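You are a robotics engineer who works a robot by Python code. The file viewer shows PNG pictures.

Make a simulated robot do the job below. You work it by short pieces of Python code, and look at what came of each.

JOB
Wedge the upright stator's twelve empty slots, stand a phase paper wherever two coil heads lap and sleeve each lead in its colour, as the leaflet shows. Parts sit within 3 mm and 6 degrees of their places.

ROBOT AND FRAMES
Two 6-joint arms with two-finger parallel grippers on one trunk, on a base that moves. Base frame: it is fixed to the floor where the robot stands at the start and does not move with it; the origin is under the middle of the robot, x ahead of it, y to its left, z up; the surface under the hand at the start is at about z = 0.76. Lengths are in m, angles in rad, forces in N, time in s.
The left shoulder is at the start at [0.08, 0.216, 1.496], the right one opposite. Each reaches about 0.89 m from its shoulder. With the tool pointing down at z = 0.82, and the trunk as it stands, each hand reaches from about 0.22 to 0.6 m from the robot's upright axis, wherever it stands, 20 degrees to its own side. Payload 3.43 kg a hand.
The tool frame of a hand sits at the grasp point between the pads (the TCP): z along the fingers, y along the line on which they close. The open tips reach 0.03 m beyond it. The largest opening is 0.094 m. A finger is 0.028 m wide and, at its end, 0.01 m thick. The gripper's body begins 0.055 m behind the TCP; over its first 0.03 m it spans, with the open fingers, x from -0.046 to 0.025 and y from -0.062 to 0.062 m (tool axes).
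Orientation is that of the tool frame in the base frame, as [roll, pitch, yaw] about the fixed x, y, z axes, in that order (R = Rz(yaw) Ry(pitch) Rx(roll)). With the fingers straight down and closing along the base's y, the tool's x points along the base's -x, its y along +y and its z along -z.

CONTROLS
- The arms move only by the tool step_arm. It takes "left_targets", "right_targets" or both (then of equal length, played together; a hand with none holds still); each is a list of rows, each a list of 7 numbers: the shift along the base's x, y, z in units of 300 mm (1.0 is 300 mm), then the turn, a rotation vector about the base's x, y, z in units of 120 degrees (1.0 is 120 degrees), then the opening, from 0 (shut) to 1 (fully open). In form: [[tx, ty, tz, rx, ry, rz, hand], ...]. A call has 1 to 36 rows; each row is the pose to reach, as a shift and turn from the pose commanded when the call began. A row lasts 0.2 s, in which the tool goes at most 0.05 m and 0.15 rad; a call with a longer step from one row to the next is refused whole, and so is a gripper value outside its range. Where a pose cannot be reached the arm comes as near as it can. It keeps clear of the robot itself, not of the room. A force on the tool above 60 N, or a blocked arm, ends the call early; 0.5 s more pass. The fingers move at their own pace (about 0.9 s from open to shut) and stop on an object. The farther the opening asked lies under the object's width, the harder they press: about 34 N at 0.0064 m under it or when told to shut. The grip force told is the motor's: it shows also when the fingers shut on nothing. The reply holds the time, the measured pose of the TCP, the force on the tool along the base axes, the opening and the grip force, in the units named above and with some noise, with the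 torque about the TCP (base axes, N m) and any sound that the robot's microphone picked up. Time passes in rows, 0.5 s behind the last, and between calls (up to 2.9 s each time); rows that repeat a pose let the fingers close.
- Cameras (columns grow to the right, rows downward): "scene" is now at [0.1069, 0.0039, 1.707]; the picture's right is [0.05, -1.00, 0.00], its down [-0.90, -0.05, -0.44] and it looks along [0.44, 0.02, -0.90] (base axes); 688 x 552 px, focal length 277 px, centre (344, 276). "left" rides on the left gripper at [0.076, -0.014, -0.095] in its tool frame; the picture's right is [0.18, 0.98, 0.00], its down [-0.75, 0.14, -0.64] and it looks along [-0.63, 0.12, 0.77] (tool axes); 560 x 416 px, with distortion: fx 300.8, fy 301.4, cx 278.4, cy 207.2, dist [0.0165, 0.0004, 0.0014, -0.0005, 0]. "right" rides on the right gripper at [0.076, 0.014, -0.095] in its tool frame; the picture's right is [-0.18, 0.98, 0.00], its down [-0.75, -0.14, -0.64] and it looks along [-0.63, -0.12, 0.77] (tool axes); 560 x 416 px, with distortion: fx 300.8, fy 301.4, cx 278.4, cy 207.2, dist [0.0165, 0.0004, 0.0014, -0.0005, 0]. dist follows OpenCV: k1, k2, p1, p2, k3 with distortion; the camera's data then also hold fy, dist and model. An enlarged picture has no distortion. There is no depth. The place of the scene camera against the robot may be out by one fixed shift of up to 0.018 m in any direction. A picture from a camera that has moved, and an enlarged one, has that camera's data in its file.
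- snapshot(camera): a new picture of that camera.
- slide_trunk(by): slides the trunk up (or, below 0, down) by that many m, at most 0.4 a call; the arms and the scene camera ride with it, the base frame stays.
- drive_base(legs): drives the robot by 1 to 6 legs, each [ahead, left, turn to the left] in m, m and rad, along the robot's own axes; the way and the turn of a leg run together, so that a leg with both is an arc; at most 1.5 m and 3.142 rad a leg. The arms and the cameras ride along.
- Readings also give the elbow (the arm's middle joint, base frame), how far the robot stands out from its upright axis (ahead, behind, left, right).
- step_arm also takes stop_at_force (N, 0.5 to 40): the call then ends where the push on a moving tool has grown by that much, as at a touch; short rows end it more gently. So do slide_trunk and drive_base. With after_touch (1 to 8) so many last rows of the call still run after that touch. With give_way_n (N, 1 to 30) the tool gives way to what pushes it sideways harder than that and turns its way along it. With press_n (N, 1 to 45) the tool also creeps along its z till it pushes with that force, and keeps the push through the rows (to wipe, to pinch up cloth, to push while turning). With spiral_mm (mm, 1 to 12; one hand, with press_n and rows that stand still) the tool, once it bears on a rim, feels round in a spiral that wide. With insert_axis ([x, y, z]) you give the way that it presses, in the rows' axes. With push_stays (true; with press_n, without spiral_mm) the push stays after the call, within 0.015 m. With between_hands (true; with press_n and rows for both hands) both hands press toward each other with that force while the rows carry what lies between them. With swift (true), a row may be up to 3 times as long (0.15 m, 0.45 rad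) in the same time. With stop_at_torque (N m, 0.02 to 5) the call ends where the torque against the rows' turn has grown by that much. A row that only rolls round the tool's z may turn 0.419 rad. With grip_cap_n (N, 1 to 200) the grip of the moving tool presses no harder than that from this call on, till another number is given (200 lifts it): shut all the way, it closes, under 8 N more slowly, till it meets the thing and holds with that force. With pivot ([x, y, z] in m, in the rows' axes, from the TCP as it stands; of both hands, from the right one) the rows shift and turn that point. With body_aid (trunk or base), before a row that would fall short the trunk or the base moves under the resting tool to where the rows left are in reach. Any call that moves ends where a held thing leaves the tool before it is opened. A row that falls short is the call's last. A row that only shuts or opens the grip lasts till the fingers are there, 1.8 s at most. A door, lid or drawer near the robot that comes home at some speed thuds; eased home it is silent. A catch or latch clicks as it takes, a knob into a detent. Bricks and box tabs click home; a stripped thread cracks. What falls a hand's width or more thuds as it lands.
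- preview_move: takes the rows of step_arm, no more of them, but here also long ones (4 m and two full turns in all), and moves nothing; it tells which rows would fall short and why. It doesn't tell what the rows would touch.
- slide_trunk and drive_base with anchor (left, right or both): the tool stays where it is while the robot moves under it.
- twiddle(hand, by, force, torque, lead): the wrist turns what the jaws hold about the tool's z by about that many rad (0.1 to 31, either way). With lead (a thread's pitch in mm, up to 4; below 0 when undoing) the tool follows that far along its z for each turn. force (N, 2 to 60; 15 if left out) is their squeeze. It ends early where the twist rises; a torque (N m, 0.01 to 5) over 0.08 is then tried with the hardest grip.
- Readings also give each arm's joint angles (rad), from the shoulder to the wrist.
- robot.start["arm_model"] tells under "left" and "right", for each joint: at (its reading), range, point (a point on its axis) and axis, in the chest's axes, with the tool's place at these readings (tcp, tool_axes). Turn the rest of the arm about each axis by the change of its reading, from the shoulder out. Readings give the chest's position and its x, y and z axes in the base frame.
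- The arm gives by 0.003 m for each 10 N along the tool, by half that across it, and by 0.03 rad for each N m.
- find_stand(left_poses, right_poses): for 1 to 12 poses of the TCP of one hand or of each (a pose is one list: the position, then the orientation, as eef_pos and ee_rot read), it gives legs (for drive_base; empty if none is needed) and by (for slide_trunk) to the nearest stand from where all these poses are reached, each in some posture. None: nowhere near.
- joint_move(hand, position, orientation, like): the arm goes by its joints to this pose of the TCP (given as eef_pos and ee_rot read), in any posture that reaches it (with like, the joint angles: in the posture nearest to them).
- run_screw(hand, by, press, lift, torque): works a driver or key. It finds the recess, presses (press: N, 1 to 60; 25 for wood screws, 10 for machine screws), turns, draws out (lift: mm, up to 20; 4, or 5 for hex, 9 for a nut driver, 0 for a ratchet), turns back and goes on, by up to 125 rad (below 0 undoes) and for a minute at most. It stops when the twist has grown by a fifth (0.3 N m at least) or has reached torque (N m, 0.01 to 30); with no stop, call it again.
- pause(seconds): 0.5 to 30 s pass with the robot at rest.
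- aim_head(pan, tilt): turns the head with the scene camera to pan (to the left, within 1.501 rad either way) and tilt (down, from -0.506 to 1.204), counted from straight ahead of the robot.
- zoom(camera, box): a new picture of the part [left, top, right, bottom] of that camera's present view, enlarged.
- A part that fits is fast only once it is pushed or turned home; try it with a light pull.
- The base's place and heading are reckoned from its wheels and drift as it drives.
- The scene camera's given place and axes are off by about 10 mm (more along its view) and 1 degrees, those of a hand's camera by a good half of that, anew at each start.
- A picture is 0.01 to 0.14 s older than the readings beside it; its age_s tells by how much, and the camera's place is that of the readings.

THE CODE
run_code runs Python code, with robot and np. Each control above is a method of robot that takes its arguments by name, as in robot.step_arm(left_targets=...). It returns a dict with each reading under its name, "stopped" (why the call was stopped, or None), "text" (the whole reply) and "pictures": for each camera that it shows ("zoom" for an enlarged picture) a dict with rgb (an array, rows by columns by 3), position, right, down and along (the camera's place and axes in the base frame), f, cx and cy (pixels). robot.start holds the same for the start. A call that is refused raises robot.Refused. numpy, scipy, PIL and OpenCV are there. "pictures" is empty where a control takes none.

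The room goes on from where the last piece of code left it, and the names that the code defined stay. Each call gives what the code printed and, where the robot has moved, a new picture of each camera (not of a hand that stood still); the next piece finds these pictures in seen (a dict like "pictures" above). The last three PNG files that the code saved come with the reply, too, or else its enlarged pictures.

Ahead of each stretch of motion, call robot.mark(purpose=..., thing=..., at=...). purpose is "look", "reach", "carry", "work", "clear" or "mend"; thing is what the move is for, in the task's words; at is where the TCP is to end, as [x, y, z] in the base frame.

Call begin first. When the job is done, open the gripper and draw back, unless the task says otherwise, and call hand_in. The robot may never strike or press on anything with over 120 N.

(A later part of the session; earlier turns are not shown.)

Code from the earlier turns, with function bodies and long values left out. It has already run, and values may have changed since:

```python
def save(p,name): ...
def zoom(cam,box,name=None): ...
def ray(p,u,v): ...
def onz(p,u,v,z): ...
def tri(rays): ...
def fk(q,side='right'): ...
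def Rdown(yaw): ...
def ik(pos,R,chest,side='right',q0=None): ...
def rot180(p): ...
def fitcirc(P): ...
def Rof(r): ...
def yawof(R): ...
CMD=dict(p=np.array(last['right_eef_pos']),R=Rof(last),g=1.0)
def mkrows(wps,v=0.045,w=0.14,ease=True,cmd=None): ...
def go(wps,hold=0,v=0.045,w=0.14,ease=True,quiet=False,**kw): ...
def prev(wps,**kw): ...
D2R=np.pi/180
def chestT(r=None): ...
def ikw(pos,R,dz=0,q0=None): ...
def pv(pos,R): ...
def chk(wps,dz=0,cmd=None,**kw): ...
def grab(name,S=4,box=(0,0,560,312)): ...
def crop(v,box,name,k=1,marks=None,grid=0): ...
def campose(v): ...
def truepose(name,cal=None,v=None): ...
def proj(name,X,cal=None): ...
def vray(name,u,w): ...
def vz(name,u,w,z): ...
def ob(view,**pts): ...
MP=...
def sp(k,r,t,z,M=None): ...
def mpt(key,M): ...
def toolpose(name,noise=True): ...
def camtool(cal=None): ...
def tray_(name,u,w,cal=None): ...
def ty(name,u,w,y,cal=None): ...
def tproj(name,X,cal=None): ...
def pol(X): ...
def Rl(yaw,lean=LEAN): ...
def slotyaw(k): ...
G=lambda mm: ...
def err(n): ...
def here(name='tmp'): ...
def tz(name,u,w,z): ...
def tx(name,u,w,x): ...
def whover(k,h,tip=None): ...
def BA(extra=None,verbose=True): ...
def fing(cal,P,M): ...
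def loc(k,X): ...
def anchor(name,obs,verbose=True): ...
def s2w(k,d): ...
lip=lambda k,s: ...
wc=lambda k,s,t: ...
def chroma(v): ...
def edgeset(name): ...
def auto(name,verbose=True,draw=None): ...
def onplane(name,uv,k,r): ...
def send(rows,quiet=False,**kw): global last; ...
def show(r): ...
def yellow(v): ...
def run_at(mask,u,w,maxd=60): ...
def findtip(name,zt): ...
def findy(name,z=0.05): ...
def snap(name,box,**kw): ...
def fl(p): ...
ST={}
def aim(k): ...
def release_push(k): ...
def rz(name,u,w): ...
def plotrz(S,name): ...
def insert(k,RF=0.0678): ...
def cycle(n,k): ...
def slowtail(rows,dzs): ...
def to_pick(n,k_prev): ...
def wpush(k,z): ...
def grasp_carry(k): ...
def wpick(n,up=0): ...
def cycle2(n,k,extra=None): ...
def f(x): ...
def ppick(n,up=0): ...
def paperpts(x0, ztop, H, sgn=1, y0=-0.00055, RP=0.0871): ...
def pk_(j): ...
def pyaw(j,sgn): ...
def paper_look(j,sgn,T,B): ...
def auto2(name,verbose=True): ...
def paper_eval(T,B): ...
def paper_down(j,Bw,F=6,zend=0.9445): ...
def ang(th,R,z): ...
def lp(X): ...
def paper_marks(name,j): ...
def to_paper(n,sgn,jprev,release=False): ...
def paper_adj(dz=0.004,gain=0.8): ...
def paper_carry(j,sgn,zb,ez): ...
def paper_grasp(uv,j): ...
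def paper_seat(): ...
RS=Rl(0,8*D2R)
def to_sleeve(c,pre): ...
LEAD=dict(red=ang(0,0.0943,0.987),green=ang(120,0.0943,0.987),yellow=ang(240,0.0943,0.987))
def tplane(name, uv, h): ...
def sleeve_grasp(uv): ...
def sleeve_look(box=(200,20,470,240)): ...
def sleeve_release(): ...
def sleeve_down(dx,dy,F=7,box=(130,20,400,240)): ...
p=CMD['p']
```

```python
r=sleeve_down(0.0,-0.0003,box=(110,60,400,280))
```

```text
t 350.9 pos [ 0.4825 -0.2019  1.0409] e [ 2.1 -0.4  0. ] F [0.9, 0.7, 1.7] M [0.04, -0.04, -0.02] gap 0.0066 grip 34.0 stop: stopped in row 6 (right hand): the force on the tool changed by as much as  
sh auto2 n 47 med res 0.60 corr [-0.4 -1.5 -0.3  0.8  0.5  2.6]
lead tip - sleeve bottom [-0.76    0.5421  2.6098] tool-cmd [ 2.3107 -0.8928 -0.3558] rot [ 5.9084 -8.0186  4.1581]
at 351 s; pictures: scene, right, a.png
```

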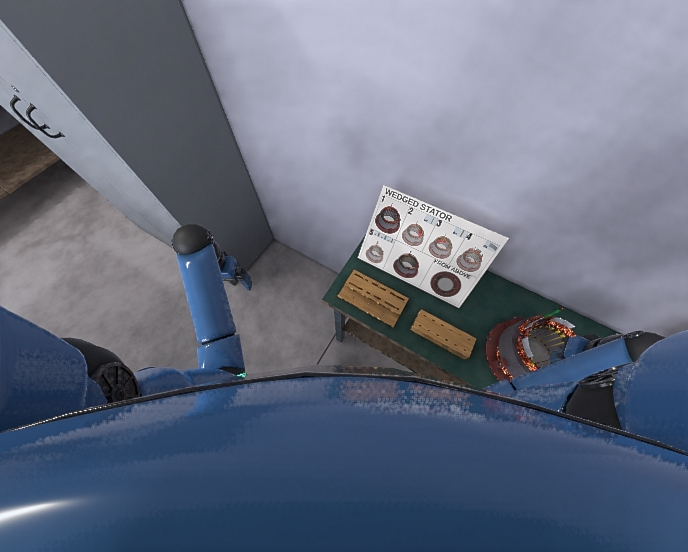

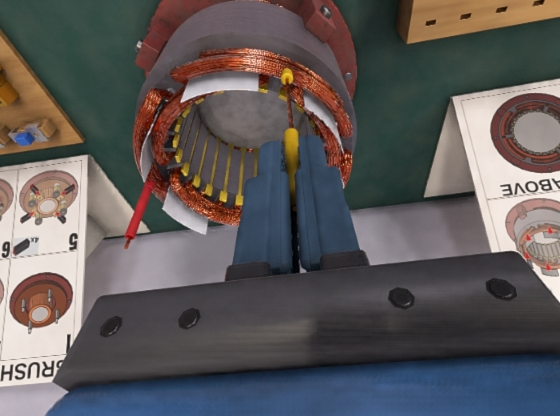

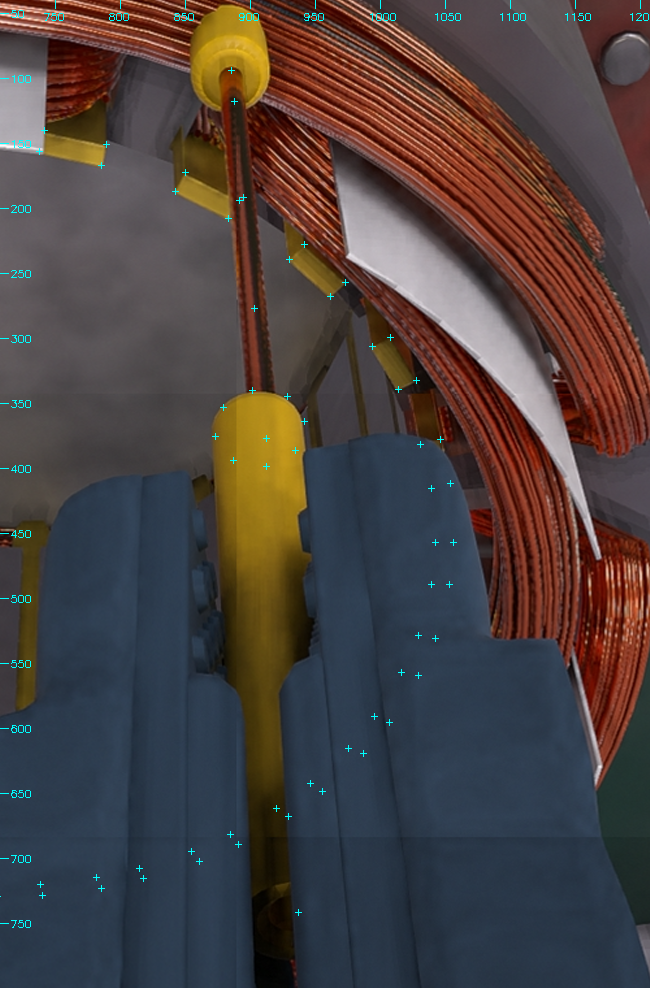

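```python
robot.mark(purpose='mend',thing='yellow sleeve',at=fl(CMD['p']-[0,0,0.064]))
tot=0.067-0.0026+0.009; zs=[-0.002,-0.002,0.0,0.002,0.005,0.009]+list(np.linspace(0.009,tot-0.012,12)[1:])+list(tot-np.array([0.008,0.005,0.002,0]))
r=send([list(np.array([-0.0007,0.0006,-z])/0.3)+[0,0,0,0] for z in zs],stop_at_force=8)
sleeve_look(box=(110,60,400,280))
```

```text
t 352.6 pos [ 0.4814 -0.2027  1.0421] e [ 1.7 -1.8  0. ] F [0.2, 0.5, 0.3] M [0.01, 0.0, -0.02] gap 0.0066 grip 33.8 stop: stopped in row 6 (right hand): the force on the tool changed by as much as  
sh auto2 n 48 med res 0.63 corr [-0.1 -1.3  0.2  0.9  0.2  1.6]
lead tip - sleeve bottom [1.182  0.97   1.2095] tool-cmd [ 1.2882 -1.7754 -0.1365] rot [ 3.3981 -4.1016  3.2771]
at 353 s; pictures: scene, a.png
```

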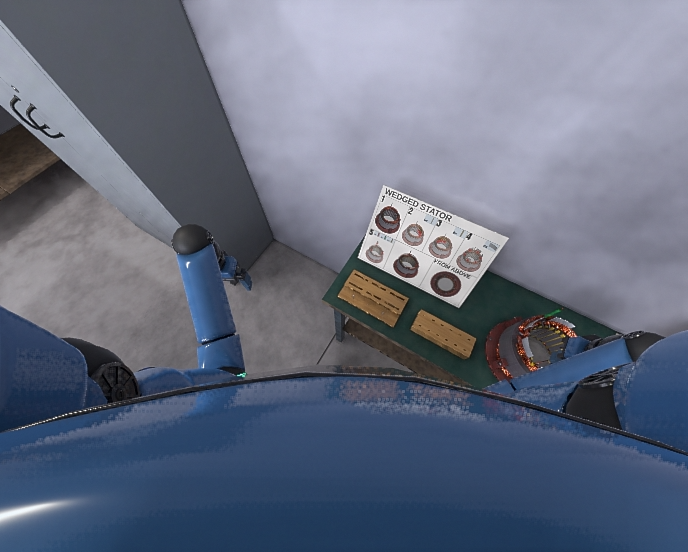

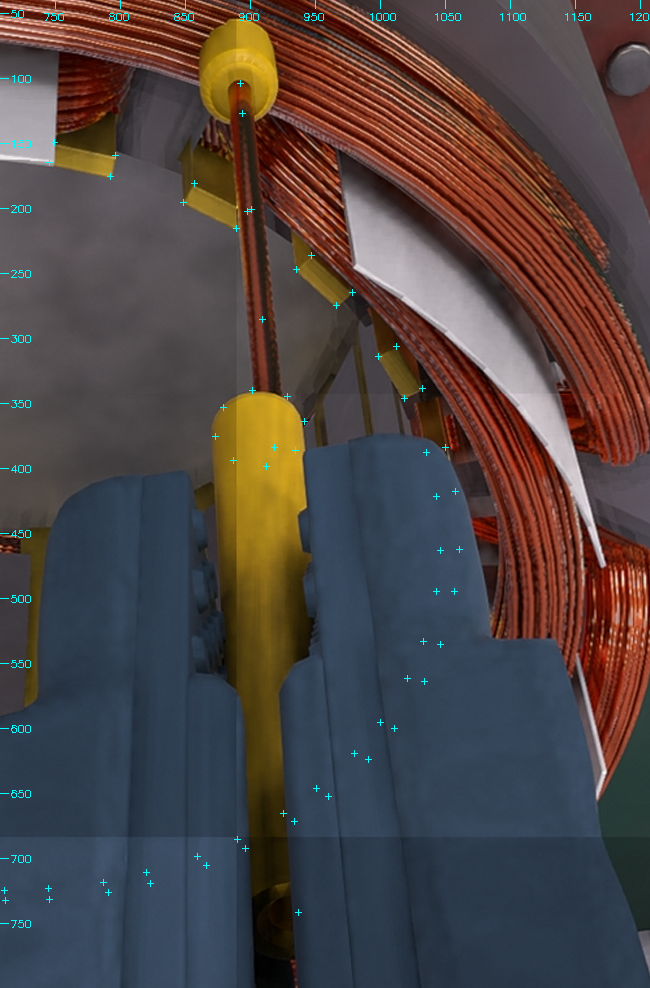

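```python
robot.mark(purpose='mend',thing='yellow sleeve',at=fl(CMD['p']-[0,0,0.065]))
send([list(np.array([0.0008,0.001,0.001])/0.3)+[0,0,0,0]]*2)
sleeve_look(box=(110,60,400,280))
if np.hypot(*ST['d'][:2])<1.0:
    r=robot.step_arm(right_targets=[[0,0,0,0,0,0,0]]*3,press_n=8,spiral_mm=2.5,insert_axis=[0,0,-1]); last=r
    print(r['text'][r['text'].find('right_eef_pos'):]); CMD['p']=np.array(r['right_eef_pos'])-np.array([0.0018,-0.001,0])
    sleeve_look(box=(110,60,400,280))
```

```text
t 353.2 pos [ 0.4834 -0.2022  1.043 ] e [ 2.9 -2.3 -0.1] F [-0.5, -0.1, 0.9] M [-0.03, 0.02, -0.02] gap 0.0066 grip 33.9 stop:  
sh auto2 n 48 med res 0.64 corr [-0.4 -0.9 -0.2  1.   0.2  2. ]
lead tip - sleeve bottom [-0.9599 -0.6011  1.8901] tool-cmd [ 2.6155 -1.1444 -1.8179] rot [ 2.3338 -4.36    3.2489]
right_eef_pos: [0.4844, -0.2017, 0.9759]
right_ee_rot: [-3.136, 0.138, 3.14]
right_force: [-5.1, -4.9, 2.5]
right_mean force: [0.9, -0.74, 4.61]
right_moment: [0.03, -0.01, 0.0]
right_finger_gap: 0.0066
right_grasp_force: 33.8
right_joint angles: [1.154, -0.098, 0.0, 1.899, 0.082, -1.691, -0.67]
right_elbow: [0.2136, 0.0024, 1.1411]
right joints allow a turn about the tool's z of: [3.665, -2.269]
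the right tool went since the first touch: [0.0011, 0.0003, 0.0]
trunk travel left (down, up): [-0.839, 0.001]
robot x, y, heading: [0.0424, 0.1609, 0.469]
stands out: [0.457, 0.403, 0.402, 0.571]
chest position: [0.0396, 0.1578, 1.5068]
chest axes: [[0.8924, 0.4513, 0.0007], [-0.4513, 0.8924, -0.0001], [-0.0006, -0.0002, 1.0]]
head pan, tilt: [0.051, 1.115]
stopped in row 3 (right hand): it sank and bears again, or is held from two sides; the commanded pose is now the measured one
sh auto2 n 32 med res 0.93 corr [-0.8 -1.   1.8 -0.8  0.6  1.6]
lead tip - sleeve bottom [-1.4742 -0.2285 66.9966] tool-cmd [ 1.355  -0.3859  0.304 ] rot [-3.7968  2.0764  0.6708]
at 365 s; pictures: scene, right, a.png
```

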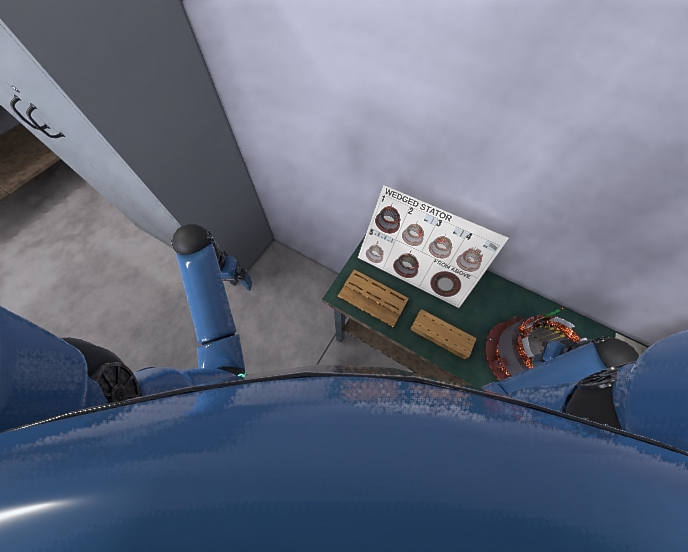

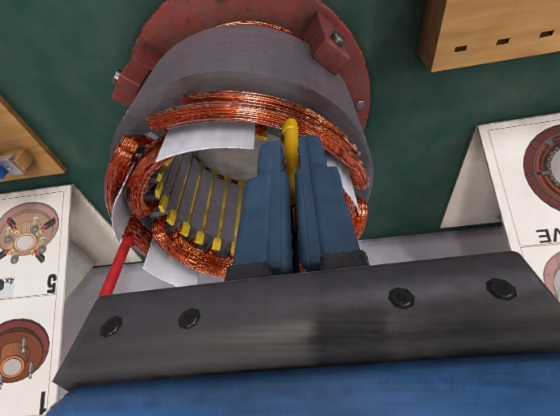

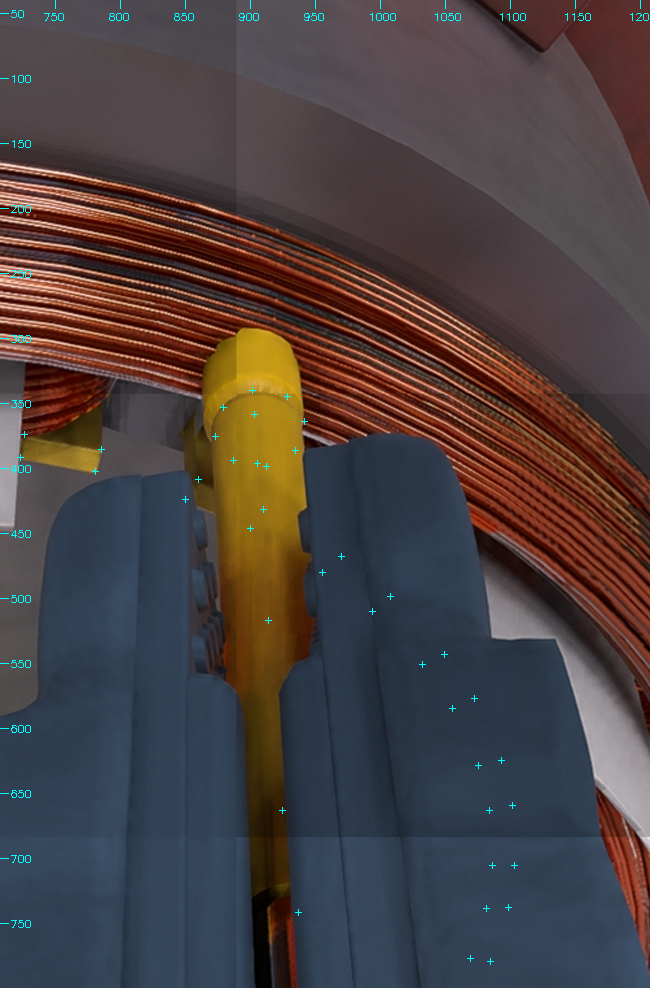

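```python
sleeve_release(); p=CMD['p']
wp=[(p+[0,0,0.05],RS,G(24)),(p+[-0.004,-0.004,0.08],RS,1.0)]
chk(wp); go(wp,v=0.03,hold=2)
v=grab('FIN',S=5,box=(90,20,420,280)); auto2('FIN')
mk=np.concatenate([paper_marks('FIN',j)[[0,4,8]] for j in range(6)]+[proj('FIN',np.array([LEAD[c]-[0,0,0.0115] for c in LEAD]))]+[proj('FIN',np.array([mpt(('wtop',k),MP) for k in range(24)]))])
crop(v,(0,0,1650,1300),'a.png',k=0.9,marks=mk,grid=100)
```

```text
t 367.3 pos [ 0.4841 -0.2019  0.9756] e [ 1.5 -1.2 -0.3] F [-0.8, -0.4, -0.7] M [-0.01, -0.02, 0.02] gap 0.0211 grip 0.0 stop:  
rows 2 err 0.0000 j6 min -1.949 j4 min 2.01 j7 -0.67..-0.67
t 368.6 pos [ 0.4817 -0.2032  1.0547] e [ 3.1  1.5 -1.2] F [0.1, -0.4, -0.2] M [0.02, -0.01, -0.02] gap 0.0942 grip 0.0 stop:  
FIN auto2 n 70 med res 0.56 corr [-0.4 -0.4  0.4  2.6  0.6  1.4]
at 369 s; pictures: scene, right, a.png
```

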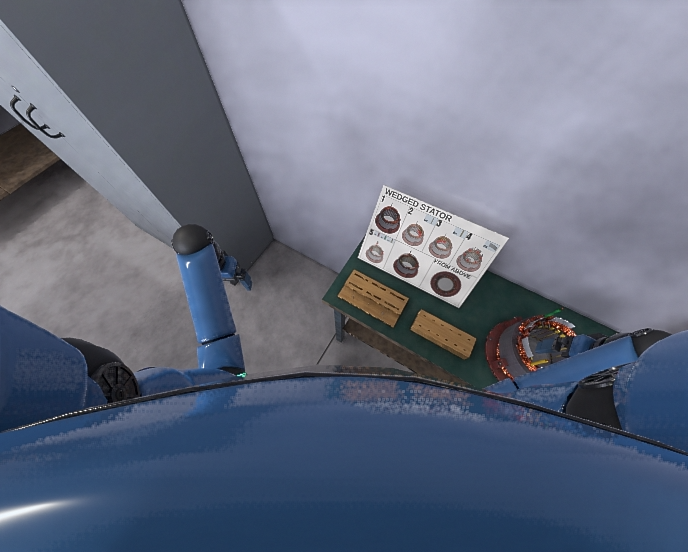

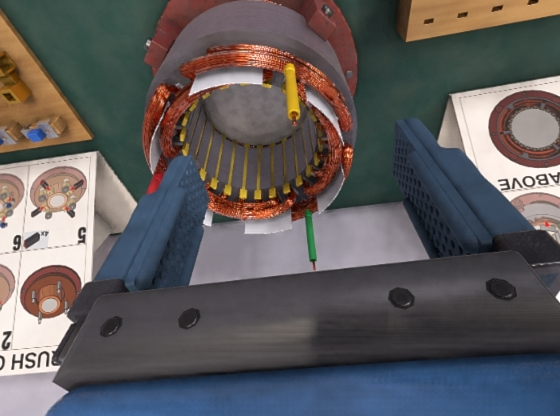

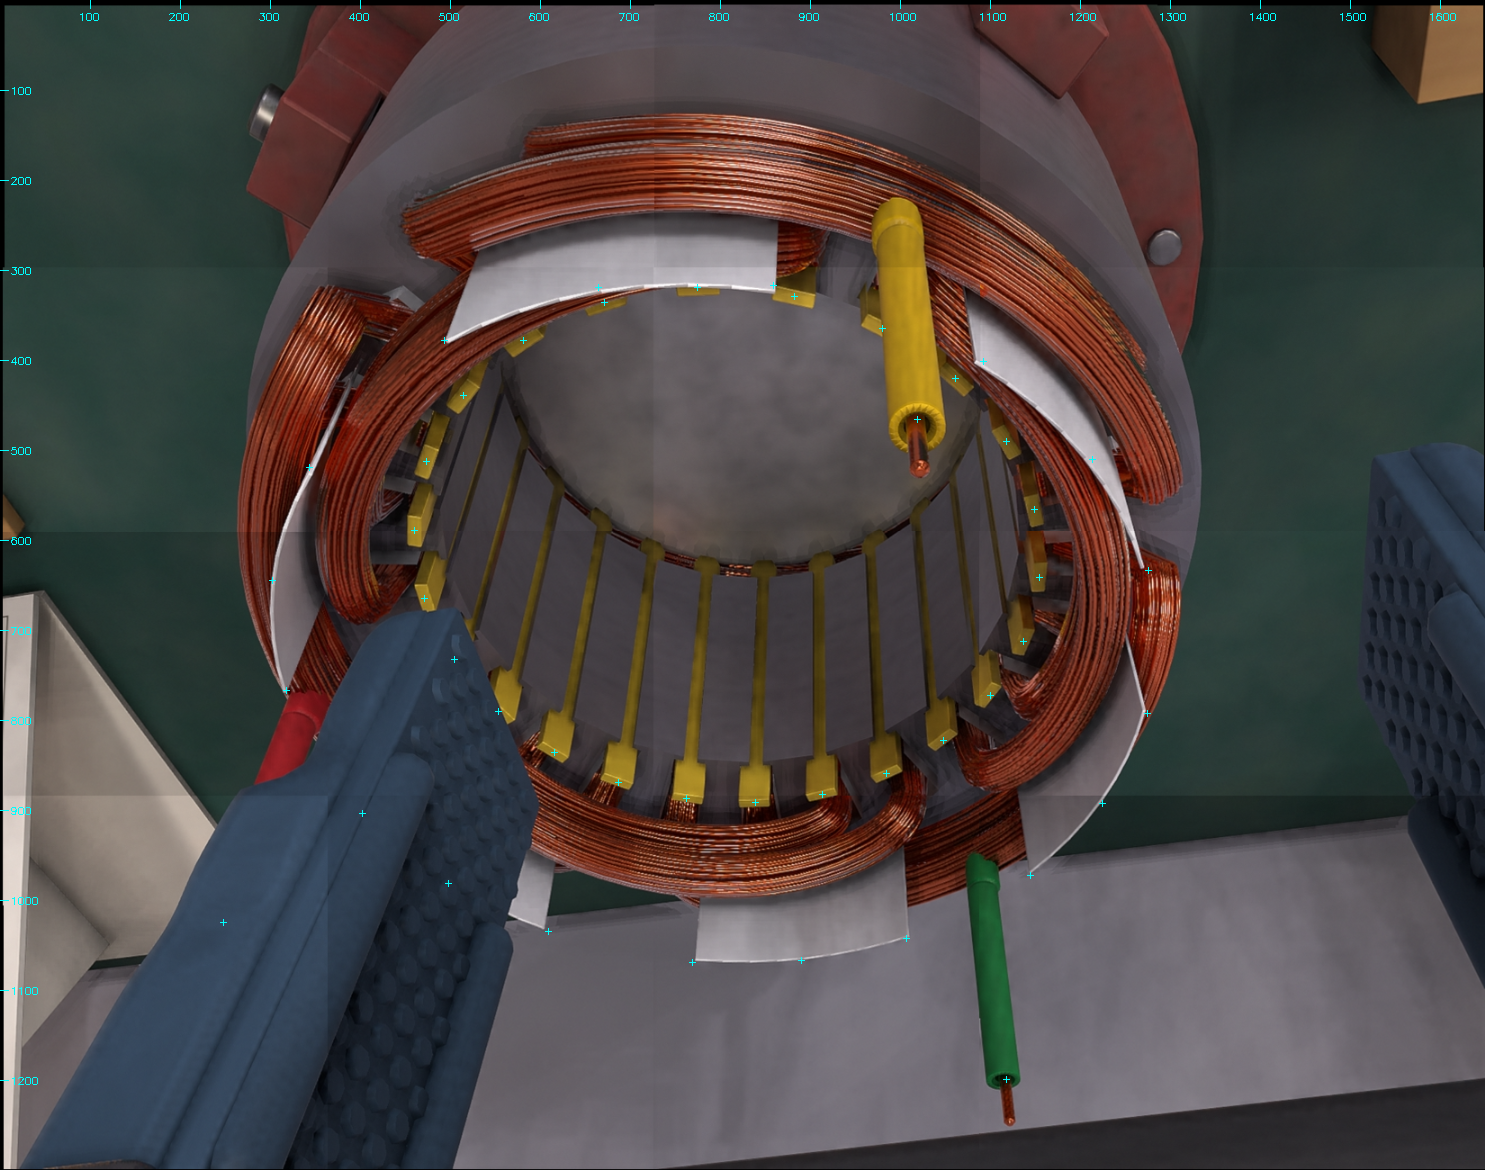

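```python
wp=[(np.array([0.49,-0.1,1.05]),Rl(0,7*D2R),1.0),(np.array([0.49,0.1,1.02]),Rdown(0),1.0)]
chk(wp); r=prev(wp)
if 'short' not in r['text']:
    robot.mark(purpose='clear',thing='stator',at=[0.49,0.1,1.02]); go(wp)
    zoom('scene',[480,295,620,400],'a.png')
```

```text
rows 8 err 0.0000 j6 min -1.946 j4 min 2.08 j7 -0.61..0.33
8 every row is in reach
t 370.7 pos [0.4965 0.0993 1.0207] e [ 6.5 -0.7  0.7] F [-0.2, 0.6, -0.8] M [-0.02, 0.0, 0.0] gap 0.0942 grip 0.0 stop:
at 371 s; pictures: scene, right, a.png
```

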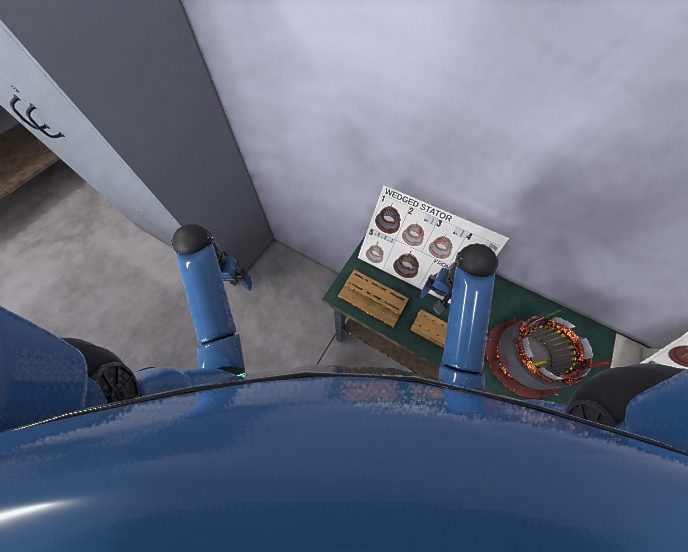

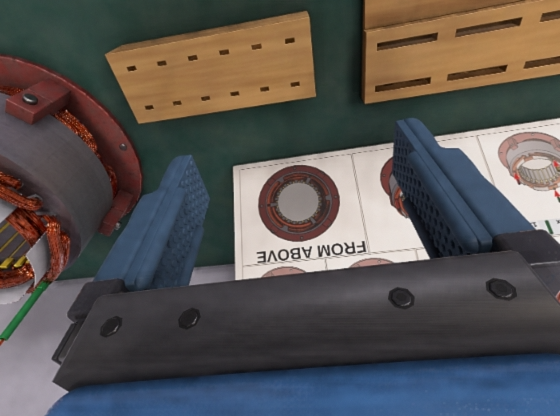

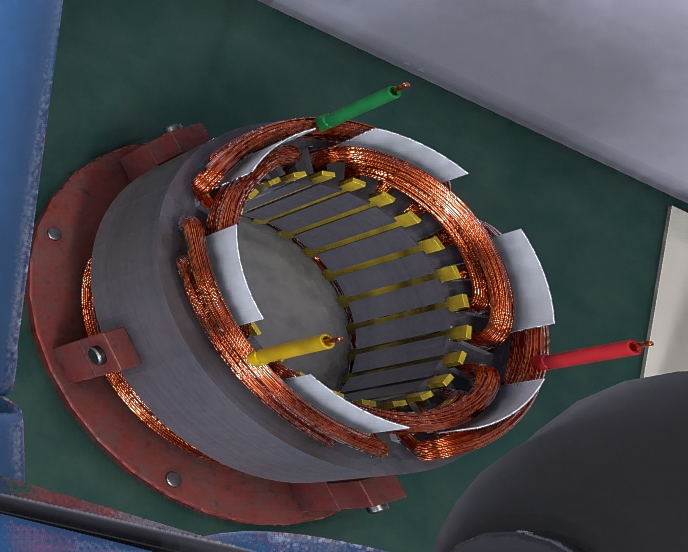

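Request:
hand_in()

```text
Handed in.
```

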